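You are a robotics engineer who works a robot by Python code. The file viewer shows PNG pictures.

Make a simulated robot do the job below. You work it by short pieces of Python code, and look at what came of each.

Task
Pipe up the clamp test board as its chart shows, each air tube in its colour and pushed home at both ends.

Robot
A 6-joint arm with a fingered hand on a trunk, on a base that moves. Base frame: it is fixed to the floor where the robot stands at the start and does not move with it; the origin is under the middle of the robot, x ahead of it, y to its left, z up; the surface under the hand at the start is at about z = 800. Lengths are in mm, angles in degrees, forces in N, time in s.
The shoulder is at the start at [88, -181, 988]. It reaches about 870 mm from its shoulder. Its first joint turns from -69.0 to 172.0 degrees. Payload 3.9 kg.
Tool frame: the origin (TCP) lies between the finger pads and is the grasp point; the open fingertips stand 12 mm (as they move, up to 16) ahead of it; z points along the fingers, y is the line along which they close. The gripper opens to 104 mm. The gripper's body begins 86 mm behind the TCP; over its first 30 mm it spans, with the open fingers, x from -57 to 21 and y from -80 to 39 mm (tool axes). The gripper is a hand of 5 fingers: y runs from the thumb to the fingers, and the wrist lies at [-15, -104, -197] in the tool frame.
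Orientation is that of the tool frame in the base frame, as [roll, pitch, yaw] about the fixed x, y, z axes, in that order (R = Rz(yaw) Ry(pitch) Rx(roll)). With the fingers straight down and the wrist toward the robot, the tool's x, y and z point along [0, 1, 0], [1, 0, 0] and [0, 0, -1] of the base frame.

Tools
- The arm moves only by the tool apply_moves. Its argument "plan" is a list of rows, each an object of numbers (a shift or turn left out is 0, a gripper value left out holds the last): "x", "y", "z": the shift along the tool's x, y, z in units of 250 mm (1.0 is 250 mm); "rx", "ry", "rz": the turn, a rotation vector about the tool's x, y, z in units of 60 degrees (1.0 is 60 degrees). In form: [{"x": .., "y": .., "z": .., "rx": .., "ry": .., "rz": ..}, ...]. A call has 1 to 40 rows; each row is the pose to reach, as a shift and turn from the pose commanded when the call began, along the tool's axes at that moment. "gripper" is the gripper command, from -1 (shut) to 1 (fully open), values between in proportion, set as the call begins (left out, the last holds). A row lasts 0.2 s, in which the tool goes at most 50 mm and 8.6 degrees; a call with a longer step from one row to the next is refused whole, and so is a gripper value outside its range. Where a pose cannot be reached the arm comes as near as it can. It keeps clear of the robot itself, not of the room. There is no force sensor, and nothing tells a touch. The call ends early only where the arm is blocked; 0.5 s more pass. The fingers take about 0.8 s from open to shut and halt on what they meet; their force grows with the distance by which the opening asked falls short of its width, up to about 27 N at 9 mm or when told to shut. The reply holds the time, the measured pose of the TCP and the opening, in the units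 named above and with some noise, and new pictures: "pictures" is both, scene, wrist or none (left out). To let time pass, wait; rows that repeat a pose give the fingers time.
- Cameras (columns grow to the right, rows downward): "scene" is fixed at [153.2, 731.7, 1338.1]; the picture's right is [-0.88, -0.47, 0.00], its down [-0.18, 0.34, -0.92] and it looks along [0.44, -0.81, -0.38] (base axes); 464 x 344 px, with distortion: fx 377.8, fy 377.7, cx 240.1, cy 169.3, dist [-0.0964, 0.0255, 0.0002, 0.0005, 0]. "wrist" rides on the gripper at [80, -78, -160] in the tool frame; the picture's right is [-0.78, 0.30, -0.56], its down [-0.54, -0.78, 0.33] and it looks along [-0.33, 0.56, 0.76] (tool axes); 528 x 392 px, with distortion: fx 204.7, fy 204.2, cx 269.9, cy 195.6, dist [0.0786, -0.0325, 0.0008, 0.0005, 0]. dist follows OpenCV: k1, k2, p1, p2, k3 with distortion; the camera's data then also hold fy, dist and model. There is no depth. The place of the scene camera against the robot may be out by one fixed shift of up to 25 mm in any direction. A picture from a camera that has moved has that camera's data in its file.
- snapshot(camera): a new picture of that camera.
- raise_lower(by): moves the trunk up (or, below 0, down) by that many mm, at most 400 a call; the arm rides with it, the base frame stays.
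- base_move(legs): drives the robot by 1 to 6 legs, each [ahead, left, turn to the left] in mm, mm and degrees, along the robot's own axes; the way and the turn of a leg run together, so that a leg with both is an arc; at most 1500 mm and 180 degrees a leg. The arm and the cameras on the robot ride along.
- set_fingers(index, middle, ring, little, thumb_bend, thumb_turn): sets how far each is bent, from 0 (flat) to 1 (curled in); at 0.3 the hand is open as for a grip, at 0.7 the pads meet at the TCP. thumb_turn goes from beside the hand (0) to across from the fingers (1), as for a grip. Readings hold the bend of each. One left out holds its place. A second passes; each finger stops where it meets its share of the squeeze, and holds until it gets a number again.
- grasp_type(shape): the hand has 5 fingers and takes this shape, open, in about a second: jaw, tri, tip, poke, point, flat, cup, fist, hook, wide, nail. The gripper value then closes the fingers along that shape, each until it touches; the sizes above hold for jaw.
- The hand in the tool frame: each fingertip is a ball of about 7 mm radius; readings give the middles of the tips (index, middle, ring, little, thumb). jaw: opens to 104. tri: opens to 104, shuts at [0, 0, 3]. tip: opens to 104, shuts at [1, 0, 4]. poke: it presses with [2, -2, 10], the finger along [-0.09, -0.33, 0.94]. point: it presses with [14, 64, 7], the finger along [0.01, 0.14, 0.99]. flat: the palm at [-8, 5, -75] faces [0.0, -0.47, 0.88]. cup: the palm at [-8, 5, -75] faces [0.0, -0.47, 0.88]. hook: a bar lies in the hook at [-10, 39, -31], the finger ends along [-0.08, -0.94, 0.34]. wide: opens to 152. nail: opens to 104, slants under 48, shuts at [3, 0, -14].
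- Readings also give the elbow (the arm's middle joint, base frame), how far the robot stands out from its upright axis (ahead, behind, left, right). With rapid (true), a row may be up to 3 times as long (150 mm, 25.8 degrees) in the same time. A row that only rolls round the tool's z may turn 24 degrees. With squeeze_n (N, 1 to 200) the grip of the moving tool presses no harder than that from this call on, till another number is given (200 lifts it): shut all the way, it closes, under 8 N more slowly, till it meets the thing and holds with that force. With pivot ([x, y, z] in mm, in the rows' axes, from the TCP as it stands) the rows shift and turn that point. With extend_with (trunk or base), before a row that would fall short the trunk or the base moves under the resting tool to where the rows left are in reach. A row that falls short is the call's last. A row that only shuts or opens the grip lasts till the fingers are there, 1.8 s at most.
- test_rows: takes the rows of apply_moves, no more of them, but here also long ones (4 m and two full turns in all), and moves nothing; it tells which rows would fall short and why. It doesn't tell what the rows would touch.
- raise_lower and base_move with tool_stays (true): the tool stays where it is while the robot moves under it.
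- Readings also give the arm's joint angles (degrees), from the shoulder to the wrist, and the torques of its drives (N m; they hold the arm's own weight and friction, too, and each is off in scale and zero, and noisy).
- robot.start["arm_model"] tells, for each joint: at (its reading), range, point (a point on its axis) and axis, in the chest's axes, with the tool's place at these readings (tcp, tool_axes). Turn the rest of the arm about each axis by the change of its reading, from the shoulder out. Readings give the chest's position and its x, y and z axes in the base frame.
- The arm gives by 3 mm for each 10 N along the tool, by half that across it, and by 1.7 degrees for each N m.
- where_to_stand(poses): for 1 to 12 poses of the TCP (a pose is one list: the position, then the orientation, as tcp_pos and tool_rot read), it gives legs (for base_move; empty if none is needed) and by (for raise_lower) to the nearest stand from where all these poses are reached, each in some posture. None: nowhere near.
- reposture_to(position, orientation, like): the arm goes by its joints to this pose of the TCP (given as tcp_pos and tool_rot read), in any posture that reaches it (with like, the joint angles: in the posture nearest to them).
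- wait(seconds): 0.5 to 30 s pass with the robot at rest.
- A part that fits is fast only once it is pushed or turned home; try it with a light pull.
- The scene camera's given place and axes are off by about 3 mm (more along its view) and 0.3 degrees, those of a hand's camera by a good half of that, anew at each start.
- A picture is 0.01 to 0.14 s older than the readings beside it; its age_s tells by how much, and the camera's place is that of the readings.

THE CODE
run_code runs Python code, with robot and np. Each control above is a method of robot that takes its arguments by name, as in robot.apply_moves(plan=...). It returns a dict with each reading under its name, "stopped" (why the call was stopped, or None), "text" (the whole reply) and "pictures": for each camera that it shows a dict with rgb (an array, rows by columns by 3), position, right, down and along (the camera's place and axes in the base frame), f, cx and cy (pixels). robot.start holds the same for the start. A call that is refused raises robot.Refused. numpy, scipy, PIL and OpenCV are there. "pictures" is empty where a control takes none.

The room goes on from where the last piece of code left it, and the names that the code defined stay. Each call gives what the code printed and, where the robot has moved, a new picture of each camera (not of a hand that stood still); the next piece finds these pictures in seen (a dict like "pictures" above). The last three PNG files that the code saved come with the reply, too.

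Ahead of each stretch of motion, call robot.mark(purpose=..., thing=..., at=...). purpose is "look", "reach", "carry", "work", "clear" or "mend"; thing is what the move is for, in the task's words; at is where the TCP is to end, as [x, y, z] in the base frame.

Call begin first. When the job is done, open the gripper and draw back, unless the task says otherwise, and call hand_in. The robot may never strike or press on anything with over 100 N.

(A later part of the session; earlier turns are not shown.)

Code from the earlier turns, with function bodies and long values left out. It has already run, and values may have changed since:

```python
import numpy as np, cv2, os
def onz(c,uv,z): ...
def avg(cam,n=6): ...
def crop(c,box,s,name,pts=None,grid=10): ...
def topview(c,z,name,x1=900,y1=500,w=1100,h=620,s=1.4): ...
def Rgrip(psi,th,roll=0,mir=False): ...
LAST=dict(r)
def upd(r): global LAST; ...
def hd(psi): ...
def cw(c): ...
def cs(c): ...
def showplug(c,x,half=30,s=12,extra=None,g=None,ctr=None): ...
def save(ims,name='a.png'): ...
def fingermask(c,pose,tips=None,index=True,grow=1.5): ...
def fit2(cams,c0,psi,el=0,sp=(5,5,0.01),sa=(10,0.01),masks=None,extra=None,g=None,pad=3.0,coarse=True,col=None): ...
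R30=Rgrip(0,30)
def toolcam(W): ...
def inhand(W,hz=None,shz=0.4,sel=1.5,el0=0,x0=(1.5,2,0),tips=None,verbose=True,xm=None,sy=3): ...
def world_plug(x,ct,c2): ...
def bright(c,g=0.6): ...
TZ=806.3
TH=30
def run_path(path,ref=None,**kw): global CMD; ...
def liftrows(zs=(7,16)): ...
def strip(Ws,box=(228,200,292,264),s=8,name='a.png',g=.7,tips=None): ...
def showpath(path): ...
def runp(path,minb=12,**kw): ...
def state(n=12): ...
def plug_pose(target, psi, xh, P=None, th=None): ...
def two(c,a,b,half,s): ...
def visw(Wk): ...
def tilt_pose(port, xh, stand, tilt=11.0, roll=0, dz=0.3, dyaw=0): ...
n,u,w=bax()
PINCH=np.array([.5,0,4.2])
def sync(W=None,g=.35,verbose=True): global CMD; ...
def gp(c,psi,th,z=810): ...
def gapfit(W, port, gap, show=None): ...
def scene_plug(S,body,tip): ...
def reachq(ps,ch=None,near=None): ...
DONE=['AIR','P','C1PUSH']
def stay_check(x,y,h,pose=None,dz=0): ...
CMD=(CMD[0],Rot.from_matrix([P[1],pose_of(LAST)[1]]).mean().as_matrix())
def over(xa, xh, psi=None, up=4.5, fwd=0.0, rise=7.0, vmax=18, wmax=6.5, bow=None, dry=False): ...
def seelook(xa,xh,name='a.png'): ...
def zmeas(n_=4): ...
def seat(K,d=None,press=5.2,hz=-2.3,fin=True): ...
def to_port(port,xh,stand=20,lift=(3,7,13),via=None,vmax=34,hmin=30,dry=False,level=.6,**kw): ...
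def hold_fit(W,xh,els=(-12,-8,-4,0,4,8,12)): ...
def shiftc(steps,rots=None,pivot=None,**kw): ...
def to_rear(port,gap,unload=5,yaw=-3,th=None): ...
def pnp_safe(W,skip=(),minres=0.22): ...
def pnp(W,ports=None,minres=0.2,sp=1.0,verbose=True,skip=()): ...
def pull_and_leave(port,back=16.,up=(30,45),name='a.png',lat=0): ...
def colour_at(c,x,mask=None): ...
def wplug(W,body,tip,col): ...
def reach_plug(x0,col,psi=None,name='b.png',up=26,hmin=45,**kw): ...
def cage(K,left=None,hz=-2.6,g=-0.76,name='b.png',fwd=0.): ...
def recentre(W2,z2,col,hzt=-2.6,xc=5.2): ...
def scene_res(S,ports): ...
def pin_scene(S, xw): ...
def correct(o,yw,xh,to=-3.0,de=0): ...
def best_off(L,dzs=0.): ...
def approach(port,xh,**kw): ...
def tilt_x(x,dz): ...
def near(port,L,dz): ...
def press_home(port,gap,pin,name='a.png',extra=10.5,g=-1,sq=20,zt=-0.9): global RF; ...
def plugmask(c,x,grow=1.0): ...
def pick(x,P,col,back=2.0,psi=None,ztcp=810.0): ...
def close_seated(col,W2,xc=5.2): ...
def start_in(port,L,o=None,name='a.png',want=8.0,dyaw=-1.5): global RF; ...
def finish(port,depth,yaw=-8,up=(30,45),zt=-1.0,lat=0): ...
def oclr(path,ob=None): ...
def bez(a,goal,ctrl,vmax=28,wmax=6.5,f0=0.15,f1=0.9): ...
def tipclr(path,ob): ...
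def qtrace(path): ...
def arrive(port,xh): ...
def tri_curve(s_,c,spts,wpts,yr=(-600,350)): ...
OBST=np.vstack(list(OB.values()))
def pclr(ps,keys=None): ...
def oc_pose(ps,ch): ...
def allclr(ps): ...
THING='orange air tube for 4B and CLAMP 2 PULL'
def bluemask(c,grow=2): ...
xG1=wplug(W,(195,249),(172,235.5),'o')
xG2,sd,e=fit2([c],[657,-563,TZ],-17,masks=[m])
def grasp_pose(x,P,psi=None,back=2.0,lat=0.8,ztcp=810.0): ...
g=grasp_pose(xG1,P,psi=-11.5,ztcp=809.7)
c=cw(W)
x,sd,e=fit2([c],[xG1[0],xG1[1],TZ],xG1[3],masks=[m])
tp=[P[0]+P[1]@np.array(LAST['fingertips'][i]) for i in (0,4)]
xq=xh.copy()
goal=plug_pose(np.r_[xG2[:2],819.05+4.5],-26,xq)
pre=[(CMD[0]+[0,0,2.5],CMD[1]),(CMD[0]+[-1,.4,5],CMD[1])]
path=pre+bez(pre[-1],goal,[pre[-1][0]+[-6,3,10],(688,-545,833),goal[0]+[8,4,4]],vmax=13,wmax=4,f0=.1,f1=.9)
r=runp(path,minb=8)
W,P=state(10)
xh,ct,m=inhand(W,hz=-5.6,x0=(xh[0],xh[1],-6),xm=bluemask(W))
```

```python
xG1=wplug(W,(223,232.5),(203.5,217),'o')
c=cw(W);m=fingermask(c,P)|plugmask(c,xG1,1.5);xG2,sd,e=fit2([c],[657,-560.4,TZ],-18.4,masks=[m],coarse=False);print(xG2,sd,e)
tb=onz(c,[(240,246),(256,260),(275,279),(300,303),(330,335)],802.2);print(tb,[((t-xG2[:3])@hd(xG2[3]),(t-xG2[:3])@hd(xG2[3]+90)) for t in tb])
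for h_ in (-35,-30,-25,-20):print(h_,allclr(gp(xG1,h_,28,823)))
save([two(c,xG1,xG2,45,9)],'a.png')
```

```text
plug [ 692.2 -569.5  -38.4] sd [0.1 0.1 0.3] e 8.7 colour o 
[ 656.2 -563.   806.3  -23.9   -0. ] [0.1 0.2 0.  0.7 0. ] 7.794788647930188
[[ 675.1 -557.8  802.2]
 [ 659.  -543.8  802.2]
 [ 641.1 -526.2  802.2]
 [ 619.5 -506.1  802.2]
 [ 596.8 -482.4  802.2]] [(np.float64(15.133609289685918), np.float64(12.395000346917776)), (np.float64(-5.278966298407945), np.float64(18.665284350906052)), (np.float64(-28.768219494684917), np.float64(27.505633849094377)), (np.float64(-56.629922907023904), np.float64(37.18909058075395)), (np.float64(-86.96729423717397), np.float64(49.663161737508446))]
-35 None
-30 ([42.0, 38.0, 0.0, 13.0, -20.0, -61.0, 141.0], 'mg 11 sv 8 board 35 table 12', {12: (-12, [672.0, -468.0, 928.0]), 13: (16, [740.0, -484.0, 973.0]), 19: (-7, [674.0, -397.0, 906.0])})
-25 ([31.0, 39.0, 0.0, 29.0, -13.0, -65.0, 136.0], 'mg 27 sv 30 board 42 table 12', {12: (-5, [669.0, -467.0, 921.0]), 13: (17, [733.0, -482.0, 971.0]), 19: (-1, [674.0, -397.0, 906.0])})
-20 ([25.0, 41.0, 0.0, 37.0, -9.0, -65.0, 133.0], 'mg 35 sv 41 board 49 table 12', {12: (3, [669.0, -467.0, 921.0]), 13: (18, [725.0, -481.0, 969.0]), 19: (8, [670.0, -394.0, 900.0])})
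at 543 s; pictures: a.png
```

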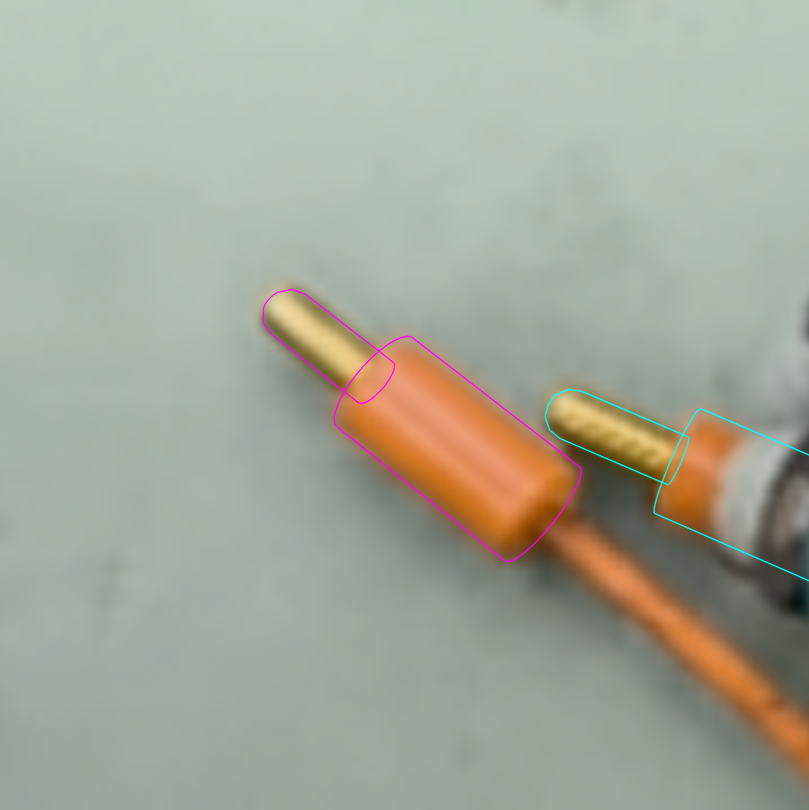

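```python
sync(W)
g=grasp_pose(xG2,P,psi=-22,ztcp=809.9,lat=1.8);gb=(g[0]-21*hd(xG2[3]),g[1])
path=bez(CMD,(gb[0]+[0,0,3],g[1]),[CMD[0]-14*hd(-24)+[0,0,1],gb[0]+[0,0,12]],vmax=12,f0=0,f1=.8)+[(gb[0]+[0,0,.3],g[1])]+[(gb[0]+s*hd(xG2[3]),g[1]) for s in (7,15,21)]
robot.mark(purpose='reach',thing=THING,at=g[0].round(0).tolist())
r=runp(path,gripper=-0.6)
W,P=state(8);c=cw(W);m=fingermask(c,P)
xG1,sd,e=fit2([c],[xG1[0],xG1[1],TZ],xG1[3],masks=[m|plugmask(c,xG2,1.5)]);print(xG1,sd,e)
x,sd,e=fit2([c],[xG2[0],xG2[1],TZ],xG2[3],masks=[m|plugmask(c,xG1,1.5)]);print(x,sd,e)
tp=[P[0]+P[1]@np.array(LAST['fingertips'][i]) for i in (0,4)];print([((t-x[:3])@hd(x[3]),(t-x[:3])@hd(x[3]+90)) for t in tp],P[0])
save([two(c,x,xG1,50,8)],'a.png')
```

```text
measured - commanded [ 0.8 -1.3 -1. ]
rows 8 ikerr 0.0 margin 30 sv 60 dq 3 board 85 table 14 q end [ 12.  42.   0.  52.  -4. -73. 139.]
t 545.0 tcp [651.0, -561.0, 813.6] rot [-180.0, -28.0, -21.9] open 19.0 stopped None
  q [9.7, 42.9, 0.0, 55.2, -2.7, -74.2, 139.6] base [24.7, -58.5, 28.0] trunk [-384.0, 73.0]
  bend [0.61, 0.93, 0.95, 0.96, 0.63, 1.0] tips [[0.2, 16.2, 3.9], [-7.3, -4.3, -47.0], [-24.8, -6.9, -55.4], [-36.1, -8.2, -62.7], [0.2, -18.2, 2.8]]
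[ 697.  -572.   806.3  -45.7   -0. ] [0.1 0.1 0.  0.2 0. ] 8.316078912047981
[ 656.7 -562.1  806.3  -25.7   -0. ] [0.1 0.1 0.  0.2 0. ] 7.584981042761882
[(np.float64(-2.443327623544849), np.float64(-17.742186241767424)), (np.float64(-5.412979548415743), np.float64(16.533703832847653))] [ 651.  -561.2  812.7]
at 545 s; pictures: scene, wrist, a.png
```

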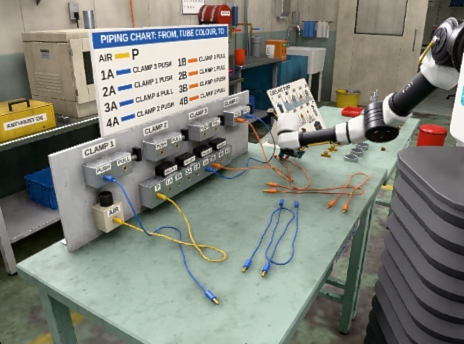

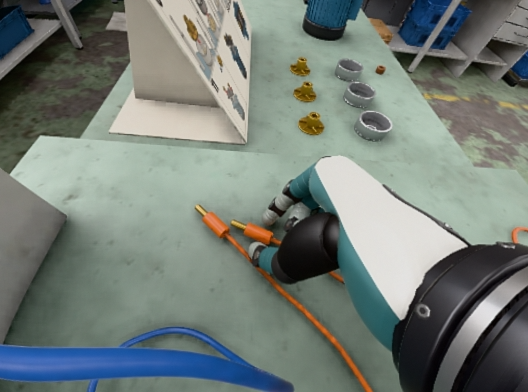

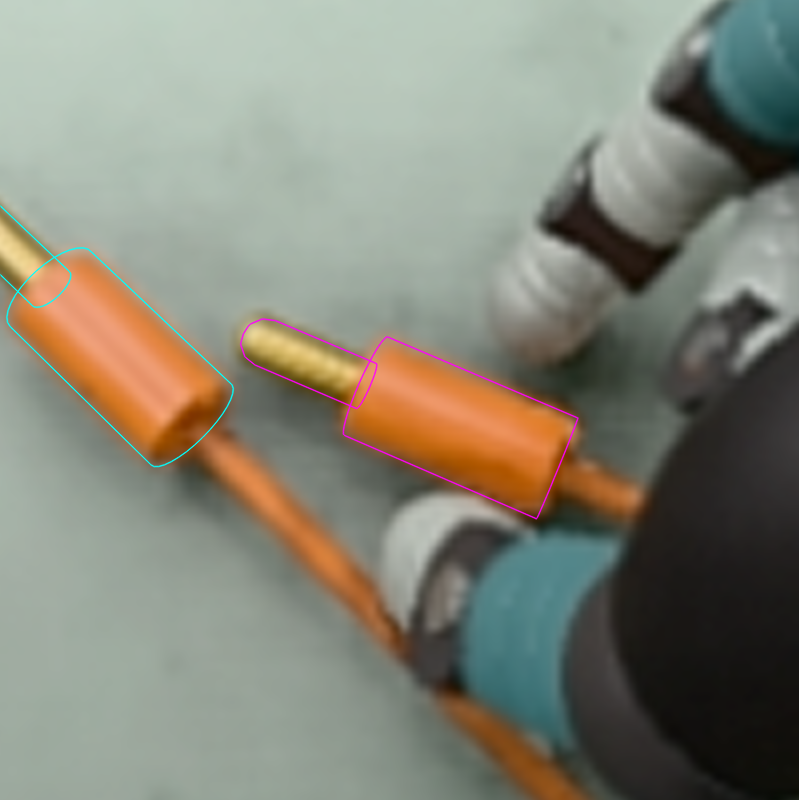

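```python
r=run_path([(CMD[0]+1.2*hd(-25)+[0,0,-.3],CMD[1])]*6,gripper=-1,squeeze_n=8)
W,P=state(8);c=cw(W);xh,ct,m=inhand(W,hz=-5.8,x0=(5,2.5,-2),xm=plugmask(c,xG1,2));print('visw',visw(W),'z',r['tcp_pos'][2],P[0][2],r['fingertips'][0],r['fingertips'][4])
X,d=world_plug(xh,toolcam(W),c);xw=np.r_[X,np.degrees(np.arctan2(d[1],d[0])),0]
xG1,sd,e=fit2([c],[xG1[0],xG1[1],TZ],xG1[3],masks=[fingermask(c,P)|plugmask(c,xw,1.5)]);print(xG1,sd,e)
save([two(c,xw,xG1,50,8)],'a.png')
for h_ in (-28,-25,-22,-18):print(h_,allclr(gp(xG1,h_,28,823)))
```

```text
in hand [ 4.1  2.8 -5.8 -3.  -0.5] tip [32.9  1.3 -6. ] e 9.7
visw [263.  229.8 237.1   7.3] z 811.9 811.5920585194061 [2.1, 8.8, 4.5] [0.6, -12.7, 3.1]
[ 696.7 -572.3  806.3  -45.8   -0. ] [0.1 0.1 0.  0.2 0. ] 8.738089102621977
-28 ([41.0, 38.0, 0.0, 13.0, -20.0, -60.0, 139.0], 'mg 11 sv 8 board 33 table 12', {12: (-11, [672.0, -468.0, 928.0]), 13: (16, [740.0, -484.0, 973.0]), 14: (19, [688.0, -472.0, 944.0]), 19: (-8, [674.0, -397.0, 906.0])})
-25 ([34.0, 39.0, 0.0, 24.0, -15.0, -63.0, 136.0], 'mg 22 sv 24 board 37 table 12', {12: (-6, [672.0, -468.0, 928.0]), 13: (16, [733.0, -482.0, 971.0]), 19: (-5, [674.0, -397.0, 906.0])})
-22 ([29.0, 40.0, 0.0, 30.0, -12.0, -64.0, 134.0], 'mg 28 sv 32 board 41 table 12', {12: (-2, [669.0, -467.0, 921.0]), 13: (17, [733.0, -482.0, 971.0]), 19: (0, [674.0, -397.0, 906.0])})
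-18 ([25.0, 41.0, 0.0, 36.0, -9.0, -63.0, 131.0], 'mg 34 sv 41 board 47 table 12', {12: (4, [669.0, -467.0, 921.0]), 13: (19, [733.0, -482.0, 971.0]), 19: (8, [670.0, -394.0, 900.0])})
at 547 s; pictures: scene, wrist, a.png
```

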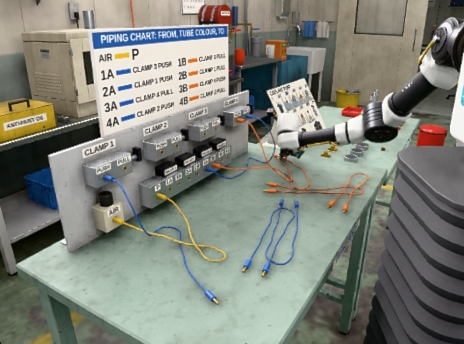

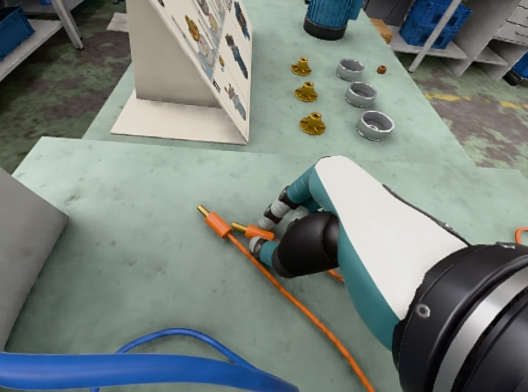

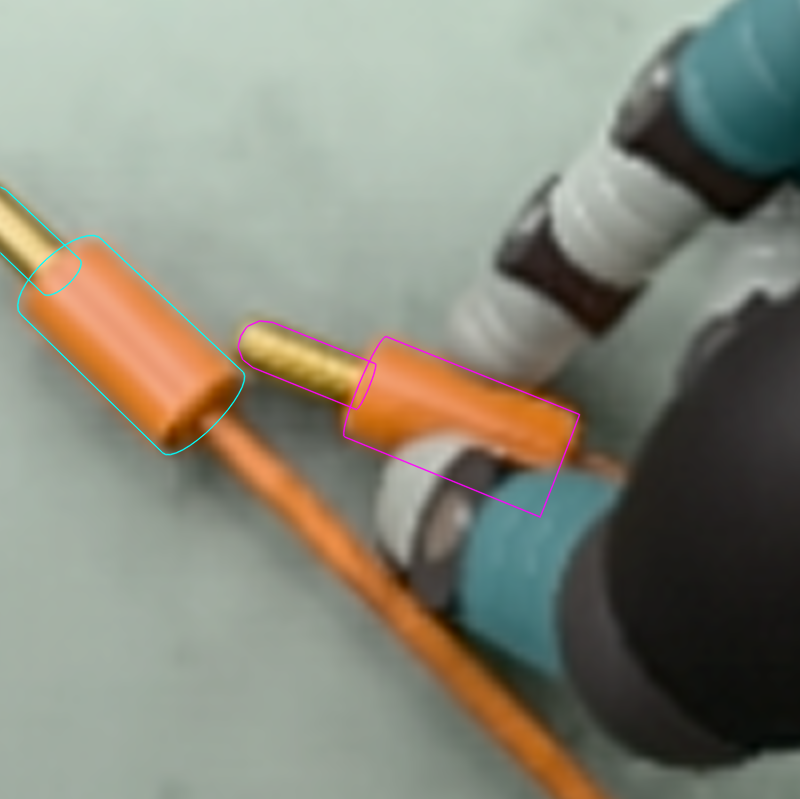

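```python
robot.mark(purpose='carry',thing=THING,at=[692,-572,829])
r=over(xG1,xh,psi=-25,rise=2,vmax=13)
W,P=state(10);xh,ct,m=inhand(W,hz=-5.8,x0=(xh[0],xh[1],xh[3]),xm=bluemask(W));print('visw',visw(W),r['fingertips'][0],r['fingertips'][4])
K=seelook(xG1,xh)
```

```text
rows 9 ikerr 0.0 margin 32 sv 38 dq 6 board 44 table 16 q end [ 27.  41.   0.  34. -10. -66. 133.]
t 549.8 tcp [692.9, -573.9, 829.3] rot [179.9, -28.1, -21.8] open 5.1 stopped None
  q [24.8, 41.5, 0.0, 37.8, -8.8, -67.5, 133.5] base [24.7, -58.5, 28.0] trunk [-384.0, 73.0]
  bend [0.67, 0.98, 0.99, 1.0, 0.67, 1.0] tips [[1.8, 9.1, 4.0], [-8.0, -2.2, -55.2], [-25.0, -4.5, -61.6], [-35.7, -5.7, -66.9], [0.6, -12.7, 3.1]]
in hand [ 3.8  3.1 -5.8 -5.6 -0. ] tip [32.5  0.3 -5.8] e 9.0
visw [261.5 229.  236.4   7.4] [1.8, 9.1, 4.0] [0.6, -12.7, 3.1]
visw 7.4 anvil [ 695.6 -574.   -45.8] sd [0.8 0.9] held [ 695.5 -572.8  823.5] -27.4 | ahead -0.9 left 0.7 z 829.3 829.2858192622193 829.3279896440498
at 550 s; pictures: scene, wrist, a.png
```

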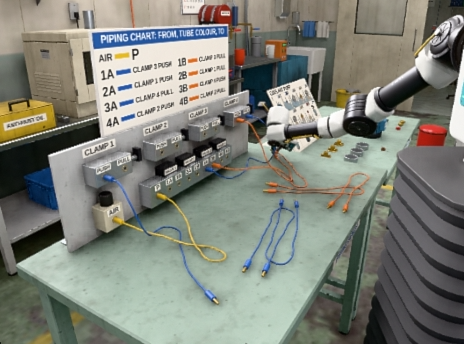

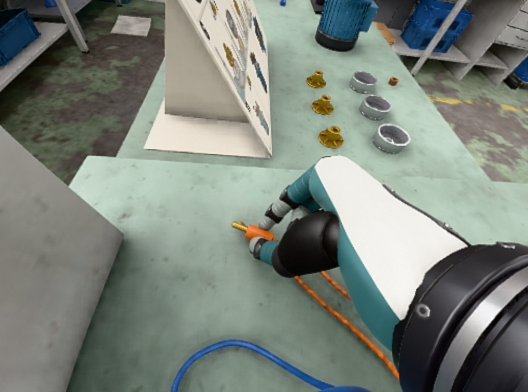

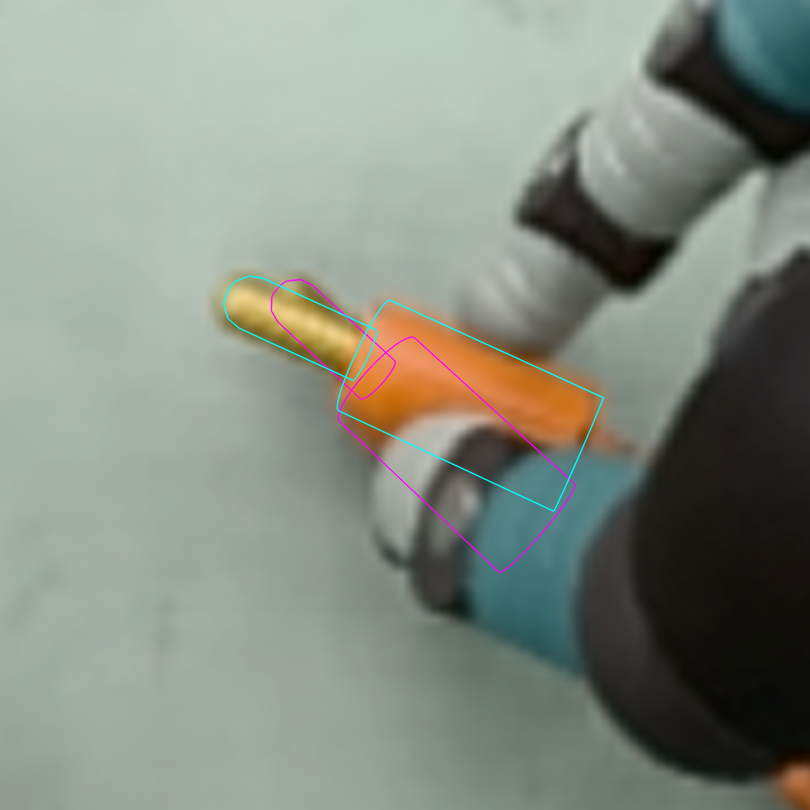

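```python
z2,W2=cage(K,left=0.3,hz=-2.7,g=-0.76)
```

```text
contact z 824.5 (expected 824.8) -> hz -3.8 [1.2, 13.1, 3.9] [0.2, -14.2, 3.6] visw 11.5
at 552 s; pictures: scene, wrist, b.png
```

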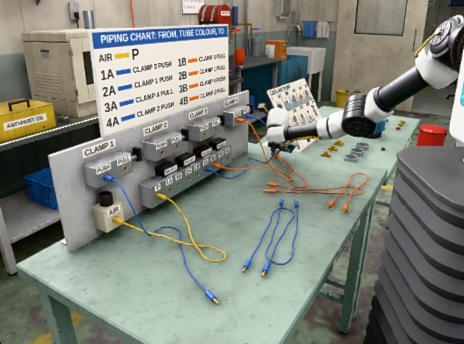

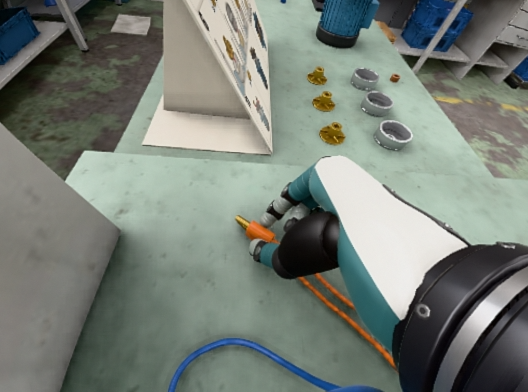

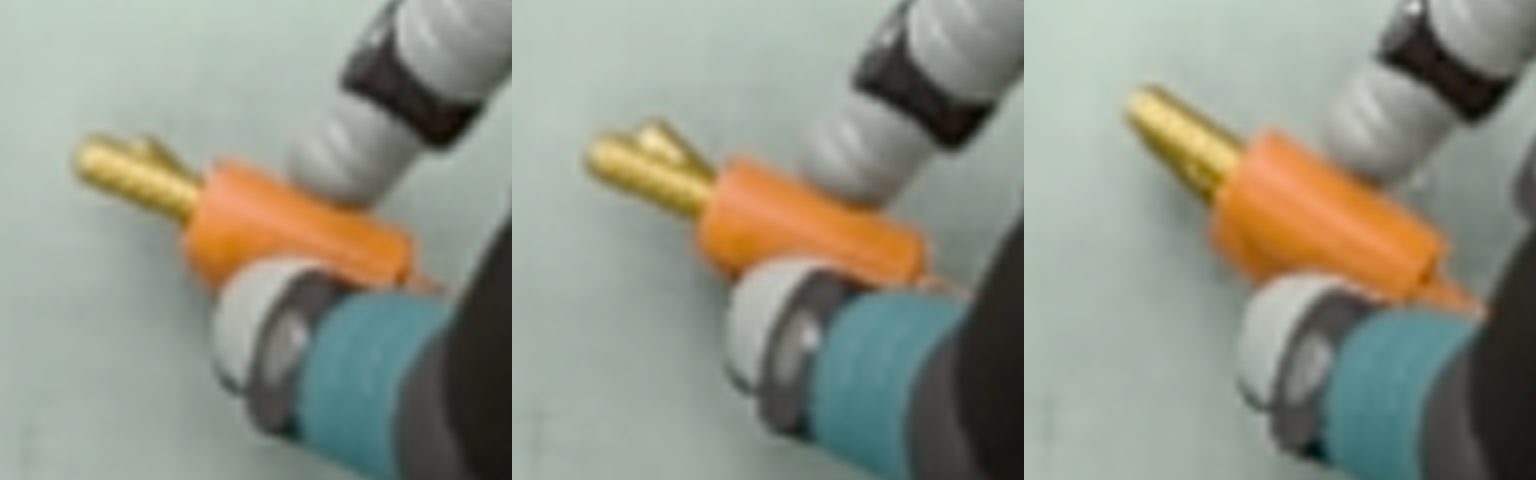

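```python
r=upd(robot.apply_moves(plan=[dict(x=0)]*4,gripper=-1,squeeze_n=8));z,W1=zmeas(10);hz=818.95-z
xh,ct,m=inhand(W1,hz=hz,x0=(4.5,1.8,-8));vw=visw(W1);print('hz %.1f'%hz,r['fingertips'][0],r['fingertips'][4],'visw',vw);strip([W2,W1],box=(222,204,286,264),s=9,name='b.png')
```

```text
in hand [ 3.2  1.6 -3.9 -7.8  0.1] tip [31.8 -2.3 -3.8] e 10.6
hz -3.9 [1.0, 11.2, 4.4] [-0.4, -11.8, 3.3] visw [263.  226.9 236.    9.1]
at 554 s; pictures: scene, wrist, b.png
```

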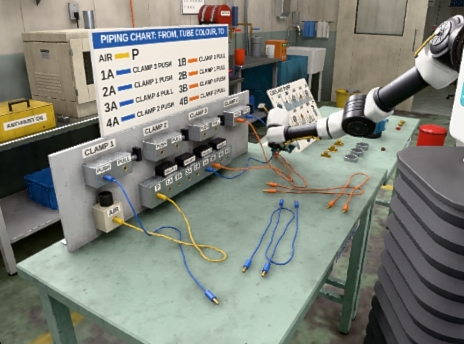

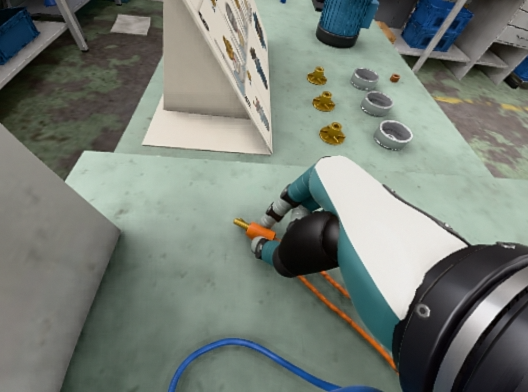

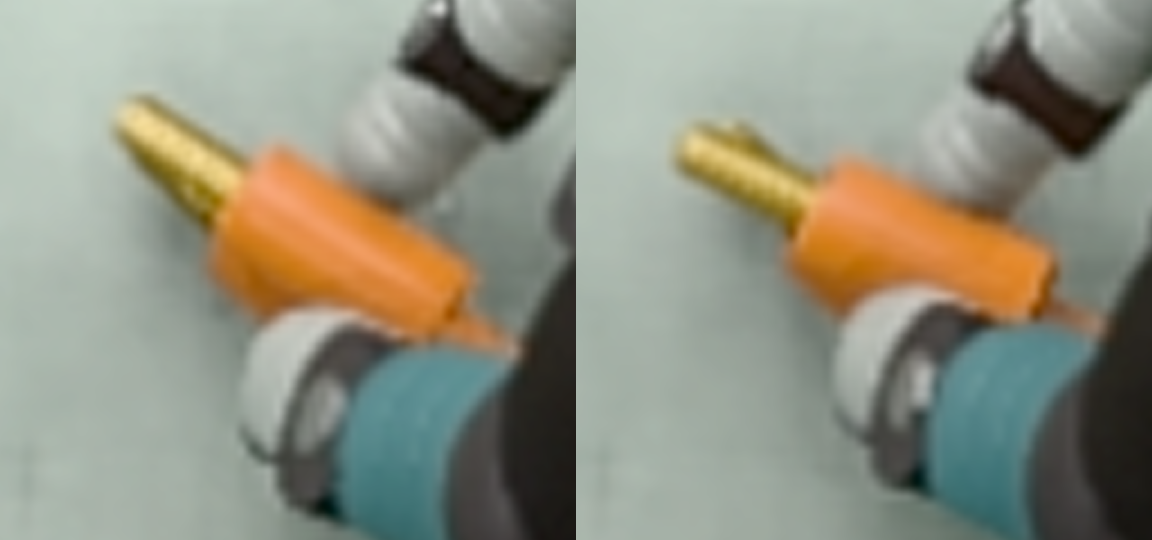

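```python
port='4B';xh[3]=-4.;xh[1]=1.5
goal=tilt_pose(port,xh,20,tilt=0,dz=0);pre=liftrows((3,7,13))
path=pre+bez(pre[-1],(goal[0]-2*n,goal[1]),[(665,-568,868),(520,-560,890),(500,-330,910),(620,-318,912),goal[0]-45*n+[0,8,14]],vmax=27,f0=.2,f1=.8)+[goal]
qtrace(path);print(oclr(path).round(0));print(tipclr(path,OBST))
```

```text
[ 692. -573.  825.] [-22.  28.  -0.] [ 28.  41.   0.  32. -11. -65. 134.] [ 0. 30. 35.  3.]
[ 692. -573.  829.] [-22.  28.  -0.] [ 27.  41.   0.  34. -10. -66. 133.] [ 0. 32. 37.  2.]
[ 692. -573.  835.] [-22.  28.  -0.] [ 26.  41.   0.  37.  -9. -67. 133.] [ 0. 35. 40.  2.]
[ 681. -571.  844.] [-22.  28.  -0.] [ 20.  43.   0.  47.  -5. -73. 134.] [ 0. 38. 51. 10.]
[ 659. -564.  855.] [-22.  28.  -0.] [  9.  47.   0.  61.   1. -80. 138.] [ 0. 34. 60. 14.]
[ 637. -554.  864.] [-22.  28.  -0.] [  1.  50.   0.  72.   6. -85. 143.] [ 0. 29. 60. 11.]
[ 616. -539.  871.] [-22.  28.  -0.] [ -7.  53.   0.  82.  10. -89. 148.] [ 0. 24. 54. 10.]
[ 599. -520.  877.] [-20.  28.  -0.] [-14.  56.   0.  90.  13. -91. 153.] [ 0. 19. 46.  9.]
[ 585. -499.  883.] [-18.  28.  -0.] [-19.  58.   0.  98.  15. -93. 157.] [ 0. 15. 38.  7.]
[ 575. -475.  888.] [-15.  28.  -0.] [-21.  58.   0. 103.  14. -95. 158.] [ 0. 14. 35.  5.]
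[ 570. -450.  892.] [-13.  28.  -0.] [-20.  55.   0. 107.  10. -98. 155.] [ 0. 17. 36.  4.]
[ 570. -424.  895.] [-10.  28.  -0.] [ -17.   50.    0.  108.    5. -100.  149.] [ 0. 15. 43.  6.]
[ 576. -399.  897.] [-7. 28. -0.] [ -12.   44.    0.  108.   -2. -101.  142.] [ 0. 14. 52.  7.]
[ 589. -377.  897.] [-4. 28.  0.] [  -7.   38.    0.  106.   -7. -100.  135.] [ 0. 15. 62.  7.]
[ 609. -359.  895.] [-2. 28.  0.] [ -2.  34.   0. 102. -11. -98. 129.] [ 0. 17. 72.  6.]
[ 632. -348.  891.] [ 0. 28.  0.] [  3.  31.   0.  96. -14. -95. 125.] [ 0. 20. 81.  5.]
[ 657. -344.  885.] [ 1. 28.  0.] [  8.  30.   0.  90. -15. -91. 123.] [ 0. 24. 88.  6.]
[ 682. -344.  878.] [ 1. 28.  0.] [ 13.  28.   0.  82. -17. -87. 122.] [ 0. 28. 92.  8.]
[ 706. -348.  869.] [ 1. 28.  0.] [ 17.  28.   0.  74. -18. -83. 121.] [ 0. 32. 92.  8.]
[ 724. -353.  862.] [ 1. 28.  0.] [ 21.  27.   0.  67. -19. -79. 120.] [ 0. 36. 89.  7.]
[ 734. -355.  859.] [ 1. 28.  0.] [ 23.  27.   0.  63. -19. -77. 120.] [ 0. 38. 86.  4.]
[ 736. -355.  859.] [ 1. 28.  0.] [ 24.  27.   0.  62. -19. -76. 120.] [ 0. 39. 85.  1.]
[ 1.  2.  3. 14. 30. 30. 41. 46. 58. 68. 71. 62. 55. 45. 33. 14.  6.  3.  5.  7. 13. 14.]
[140, 139, 138, 132, 118, 103, 88, 74, 62, 57, 59, 68, 52, 35, 28, 35, 47, 60, 77, 85, 87, 88]
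at 554 s; pictures: none, as the robot has not moved
```

```python
path=pre+bez(pre[-1],(goal[0]-2*n,goal[1]),[(665,-568,868),(520,-560,890),(505,-330,910),(625,-300,912),goal[0]-42*n+[0,16,13]],vmax=27,f0=.2,f1=.8)+[goal];print(oclr(path).round(0))
robot.mark(purpose='carry',thing=THING+' to port '+port,at=tilt_pose(port,xh,0,0)[0].round(0).tolist())
r=runp(path);assert r is not None
L,dz=arrive(port,xh)
```

```text
[ 1.  2.  3. 14. 29. 30. 41. 46. 57. 66. 68. 60. 52. 44. 32. 18. 11.  9.  9.  9. 13. 14.]
rows 22 ikerr 0.0 margin 14 sv 35 dq 14 board 40 table 29 q end [ 24.  27.   0.  62. -19. -76. 120.]
t 558.7 tcp [733.8, -354.5, 860.6] rot [-179.7, -28.0, 1.2] open 6.9 stopped None
  q [22.8, 27.4, 0.0, 64.4, -18.8, -77.5, 120.5] base [24.7, -58.5, 28.0] trunk [-384.0, 73.0]
  bend [0.66, 1.0, 1.0, 1.0, 0.67, 1.0] tips [[1.0, 11.2, 4.4], [-9.0, -1.9, -58.0], [-26.1, -4.7, -65.0], [-36.9, -4.4, -70.3], [0.3, -11.3, 2.0]]
measured - commanded [-1.6  0.1  0.6]
pitch {-12: np.float64(10.0), -8: np.float64(8.86), -4: np.float64(7.81), 0: np.float64(7.17), 4: np.float64(6.89), 8: np.float64(6.95), 12: np.float64(7.12)} yaw [-12.6 -10.9  -9.2  -7.4  -5.7  -4.2  -2.3]
pnp [-0.  -0.3 -0.6] {'4A': [0.2, 0.1], '4B': [-0.1, 0.4], 'C3PULL': [-0.0, -0.2]}
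in hand [ 3.9  1.1 -3.9 -7.4  0. ] visw 9.0 | tip kin [-20.5  -1.9   0.3] pnp [-20.5  -2.    0.1] yaw -3.4 el -0.0 | centre off axis [-0.4  0.2]
pin above fit 0.7 mm (contrast 34)
at 559 s; pictures: scene, wrist, c.png
```

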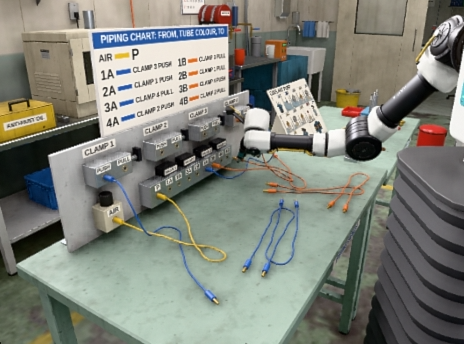

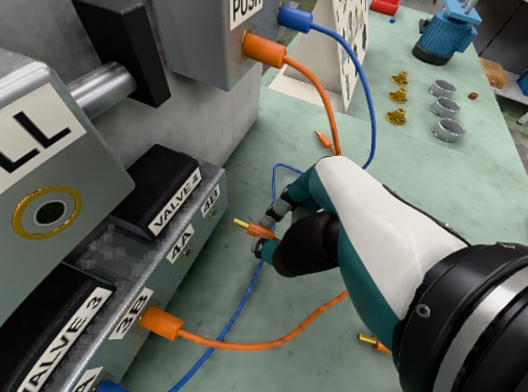

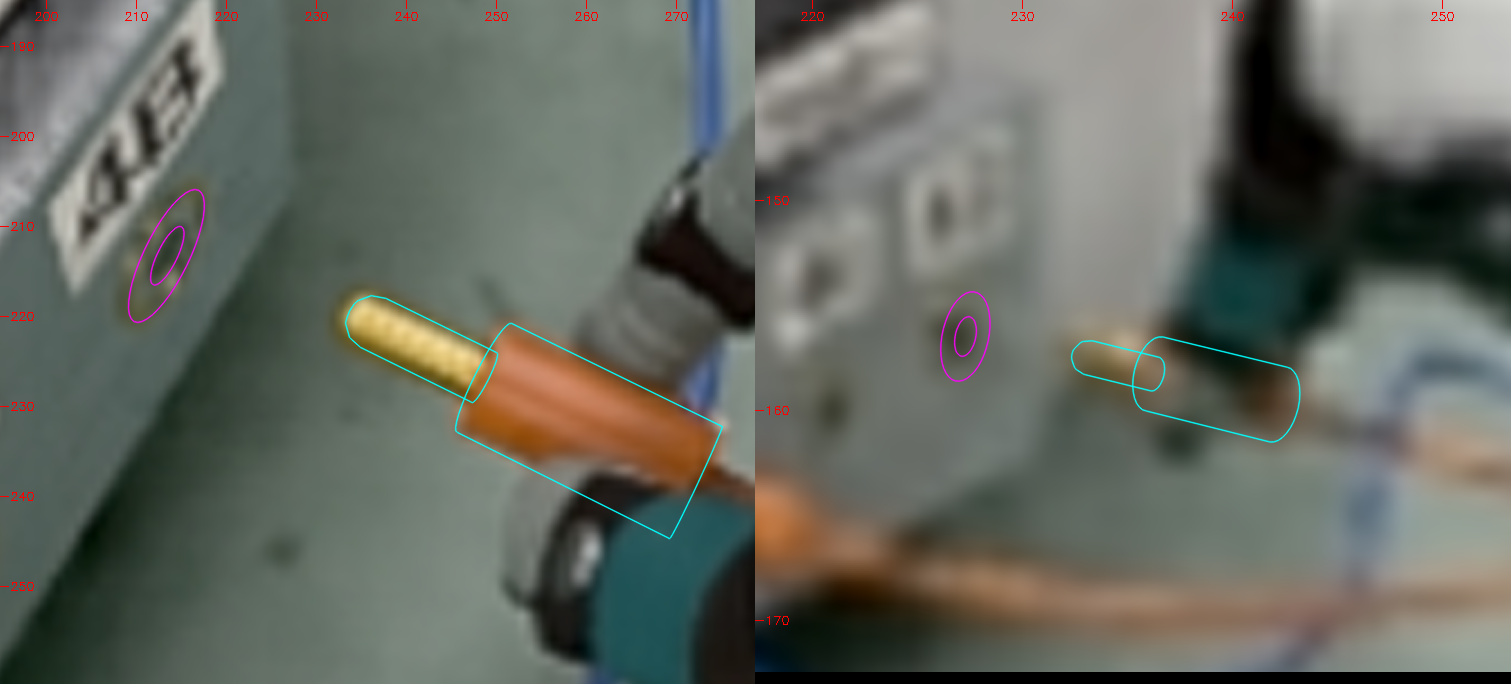

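```python
L,dz=near(port,L,dz);print(best_off(L))
```

```text
pnp [-0.2 -0.7 -0.7] {'4A': [0.2, 0.2], '4B': [-0.0, 0.0], 'C3PULL': [-0.1, -0.1]}
in hand [ 3.8  1.1 -3.9 -6.9  1.4] visw 9.4 | tip kin [-2.2  0.3 -0.2] pnp [-1.5  0.7 -0.1] yaw -0.1 el 0.4 | centre off axis [ 0.7 -0.3]
pin above fit 0.6 mm (contrast 25)
[-1.7  0.6 -0.1]
at 560 s; pictures: scene, wrist, c.png
```

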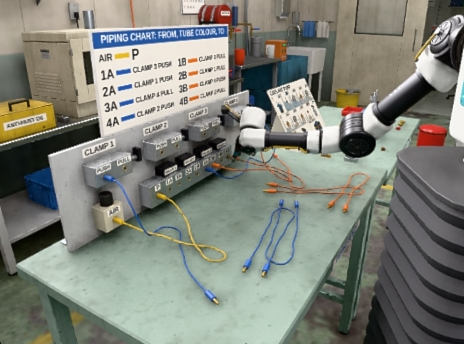

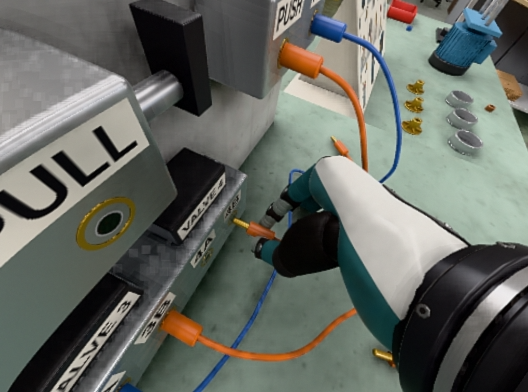

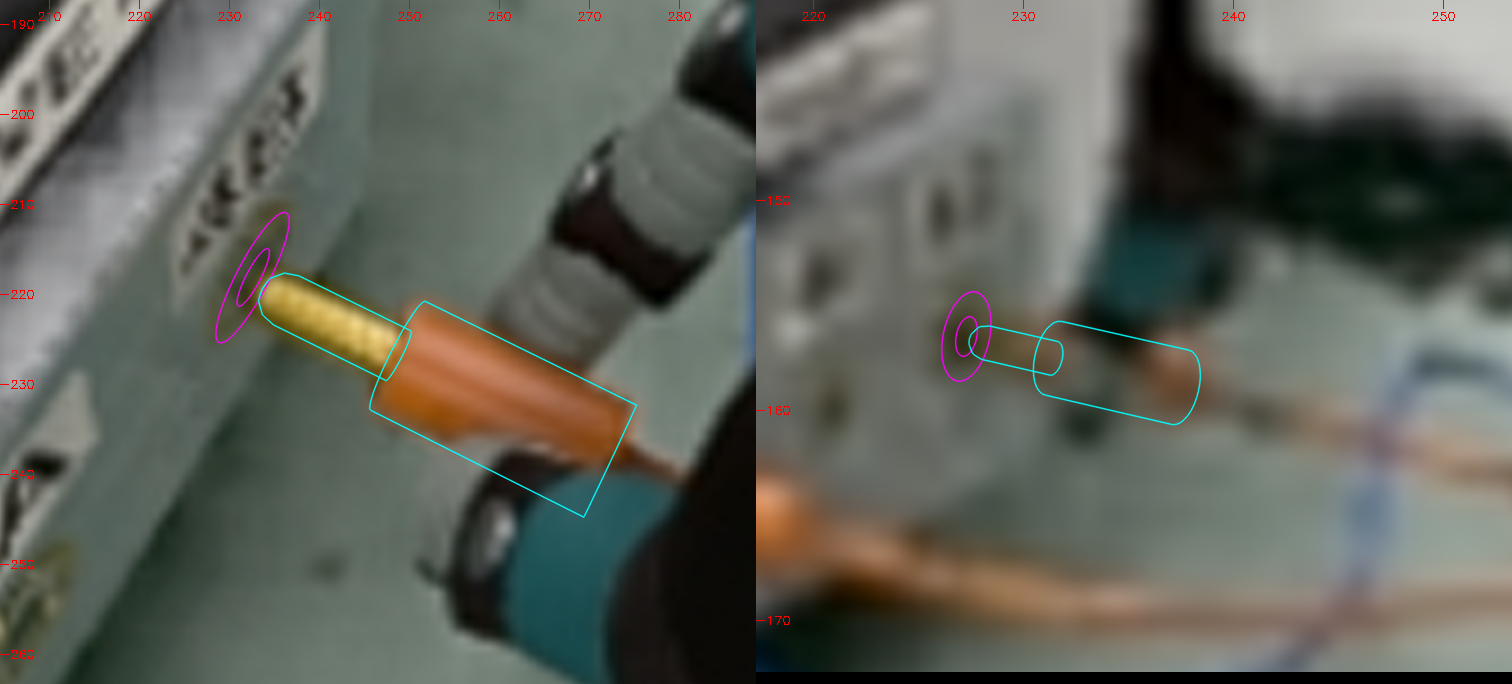

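```python
robot.mark(purpose='work',thing='push the plug into port '+port,at=(CMD[0]+12*n).round(0).tolist())
x_,o_=start_in(port,L,o=(-1.8,0.7,0.3),dyaw=-2.0)
```

```text
in hand [ 3.3  1.  -3.9 -7.4  1.3] depth 2.2 tip off [-2.1 -0.9] yaw -0.6 visw 9.3
F [-0.9  0.9  0.9] line [ 2.2 -1.9 -1.1]
in hand [ 2.5  1.1 -3.9 -5.7  1.3] depth 4.6 tip off [-1.1 -0.8] yaw -0.8 visw 9.3
F [2.  1.3 1. ] line [ 4.6 -0.7 -0.8] [1.0, 11.2, 4.4] [-1.3, -11.4, 2.8]
in hand [ 2.5  1.  -3.9 -4.8  1.3] depth 9.4 tip off [-1.4 -0.2] yaw -1.7 visw 8.8
F [4.1 1.5 1. ] line [ 9.4 -0.6 -0.3] [1.0, 11.2, 4.4] [-1.3, -11.4, 2.8]
at 562 s; pictures: scene, wrist, a.png
```

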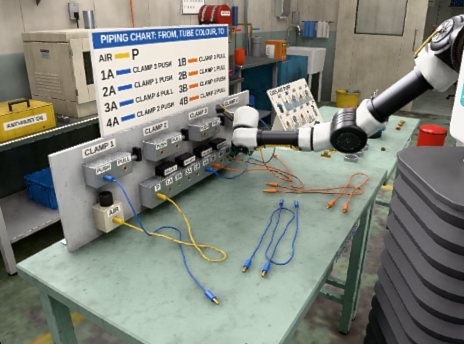

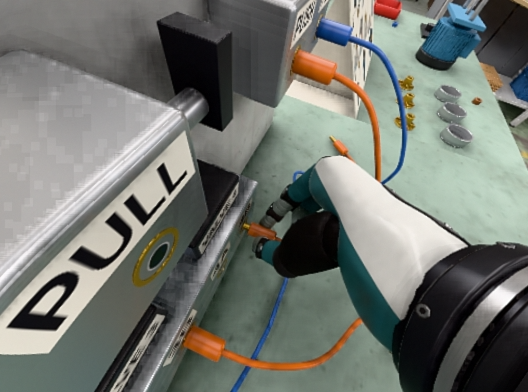

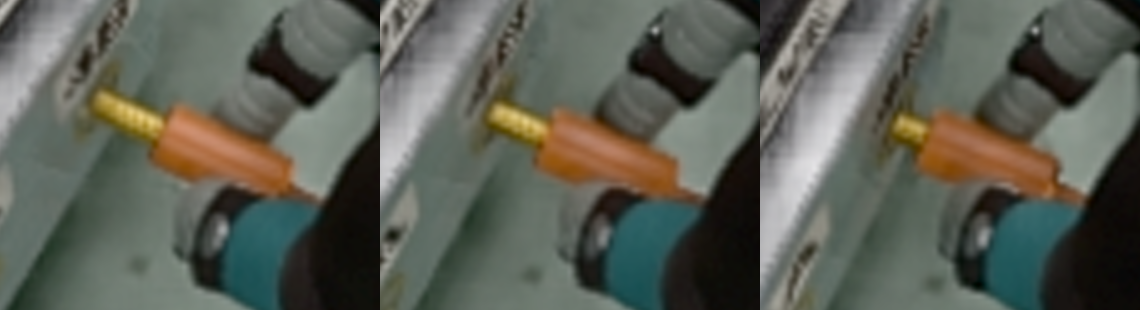

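```python
I=finish(port,o_[0],yaw=-7,up=(30,45),lat=15);print(DONE)
```

```text
gap 6.2 left -1.2 yaw 0.5 pinch [-39.8  -1.   -0.1]
[0.9, 6.4, 4.9] [0.5, -8.4, 2.7]
F [20.5  1.6 -0.2] [1.3, 5.1, 3.9] [0.4, -7.8, 4.4]
gap 0.8 left 0.3 yaw -1.3 pinch [-30.7  -0.3   0.2]
pull F [-3.1  1.5 -1.2] [1.3, 5.1, 3.9] [0.4, -7.8, 4.4]
gap 0.3 left -0.3 yaw -1.4 pinch [-34.1  -0.9  -0.4]
pnp [-0.5 -0.8 -0.2] {'4A': [-0.1, 0.3], 'C3PULL': [-0.0, -0.2]}
front (in,left,up) [-0.1 -0.  -0. ] yaw -0.4 el 1.0 e 6.3 | centre in level frame [ 57.3  -6.9 -47.2]
measured - commanded [-0.5 -0.9 -1.6]
['AIR', 'P', 'C1PUSH', '3A', 'C4PULL', '3B', 'C4PUSH', '4B']
at 571 s; pictures: scene, wrist, a.png, b.png
```

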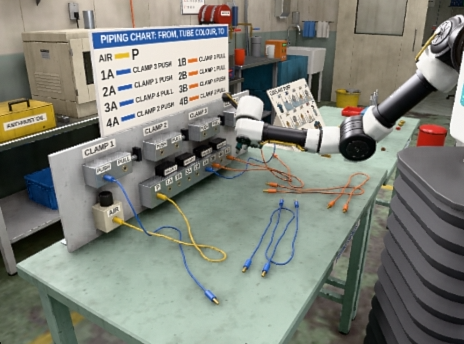

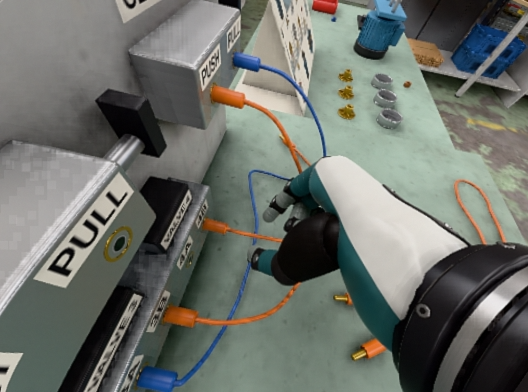

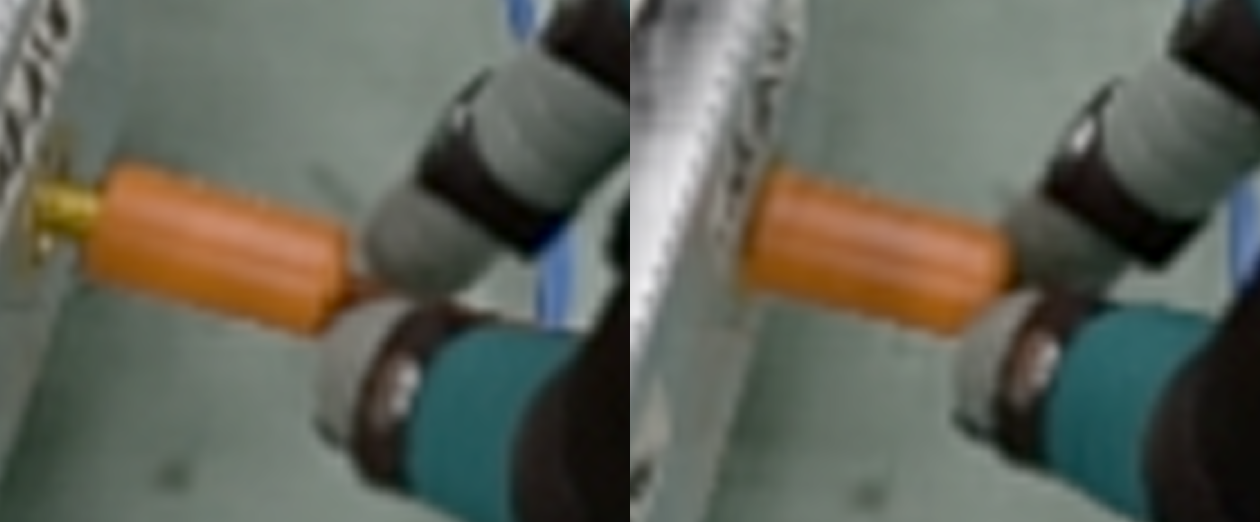

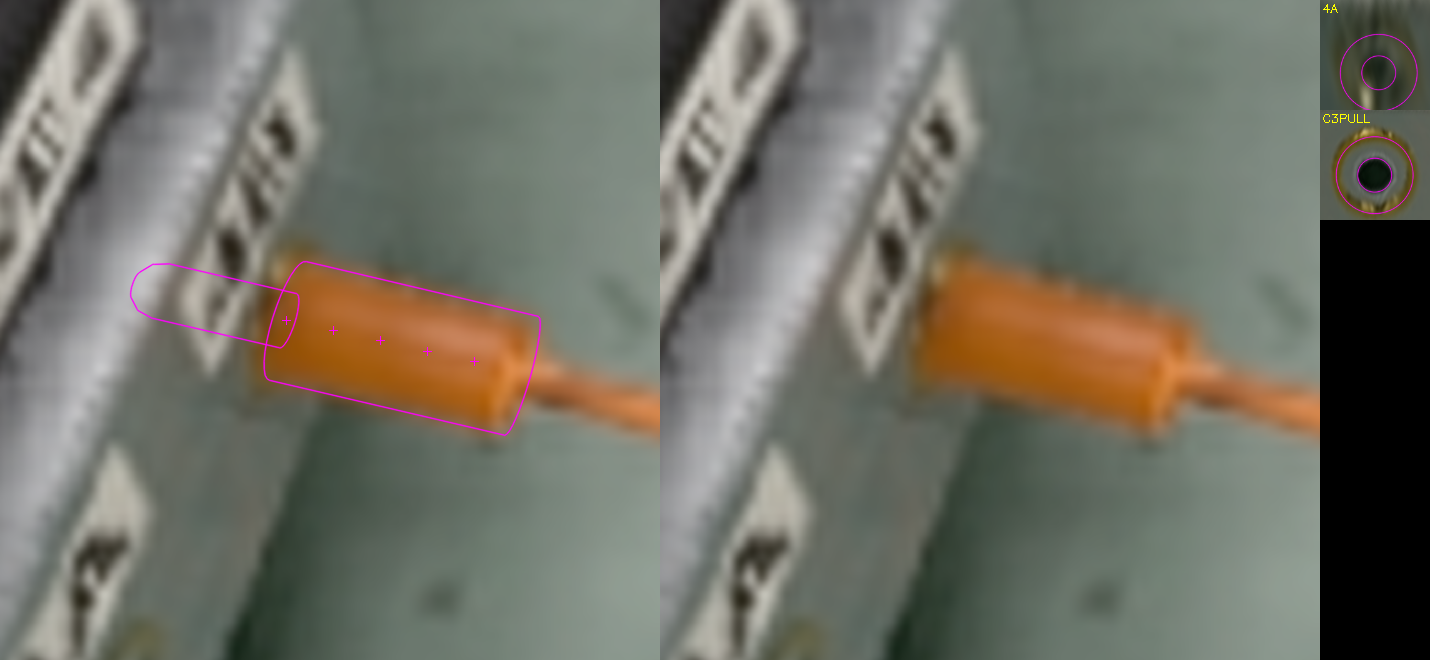

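```python
W,P=state(12);S=avg('scene',30);c=cw(W);s_=cs(S)
crop(bright(c,.8),(150,100,528,392),3.4,'a.png',None,20)
crop(bright(s_,.85),(195,100,395,225),7,'b.png',None,10)
topview(s_,802,'c.png',x1=820,y1=350,w=1000,h=520,s=1.4);print(P[0])
```

```text
[ 719.2 -338.4  901.8]
at 571 s; pictures: a.png, b.png, c.png
```

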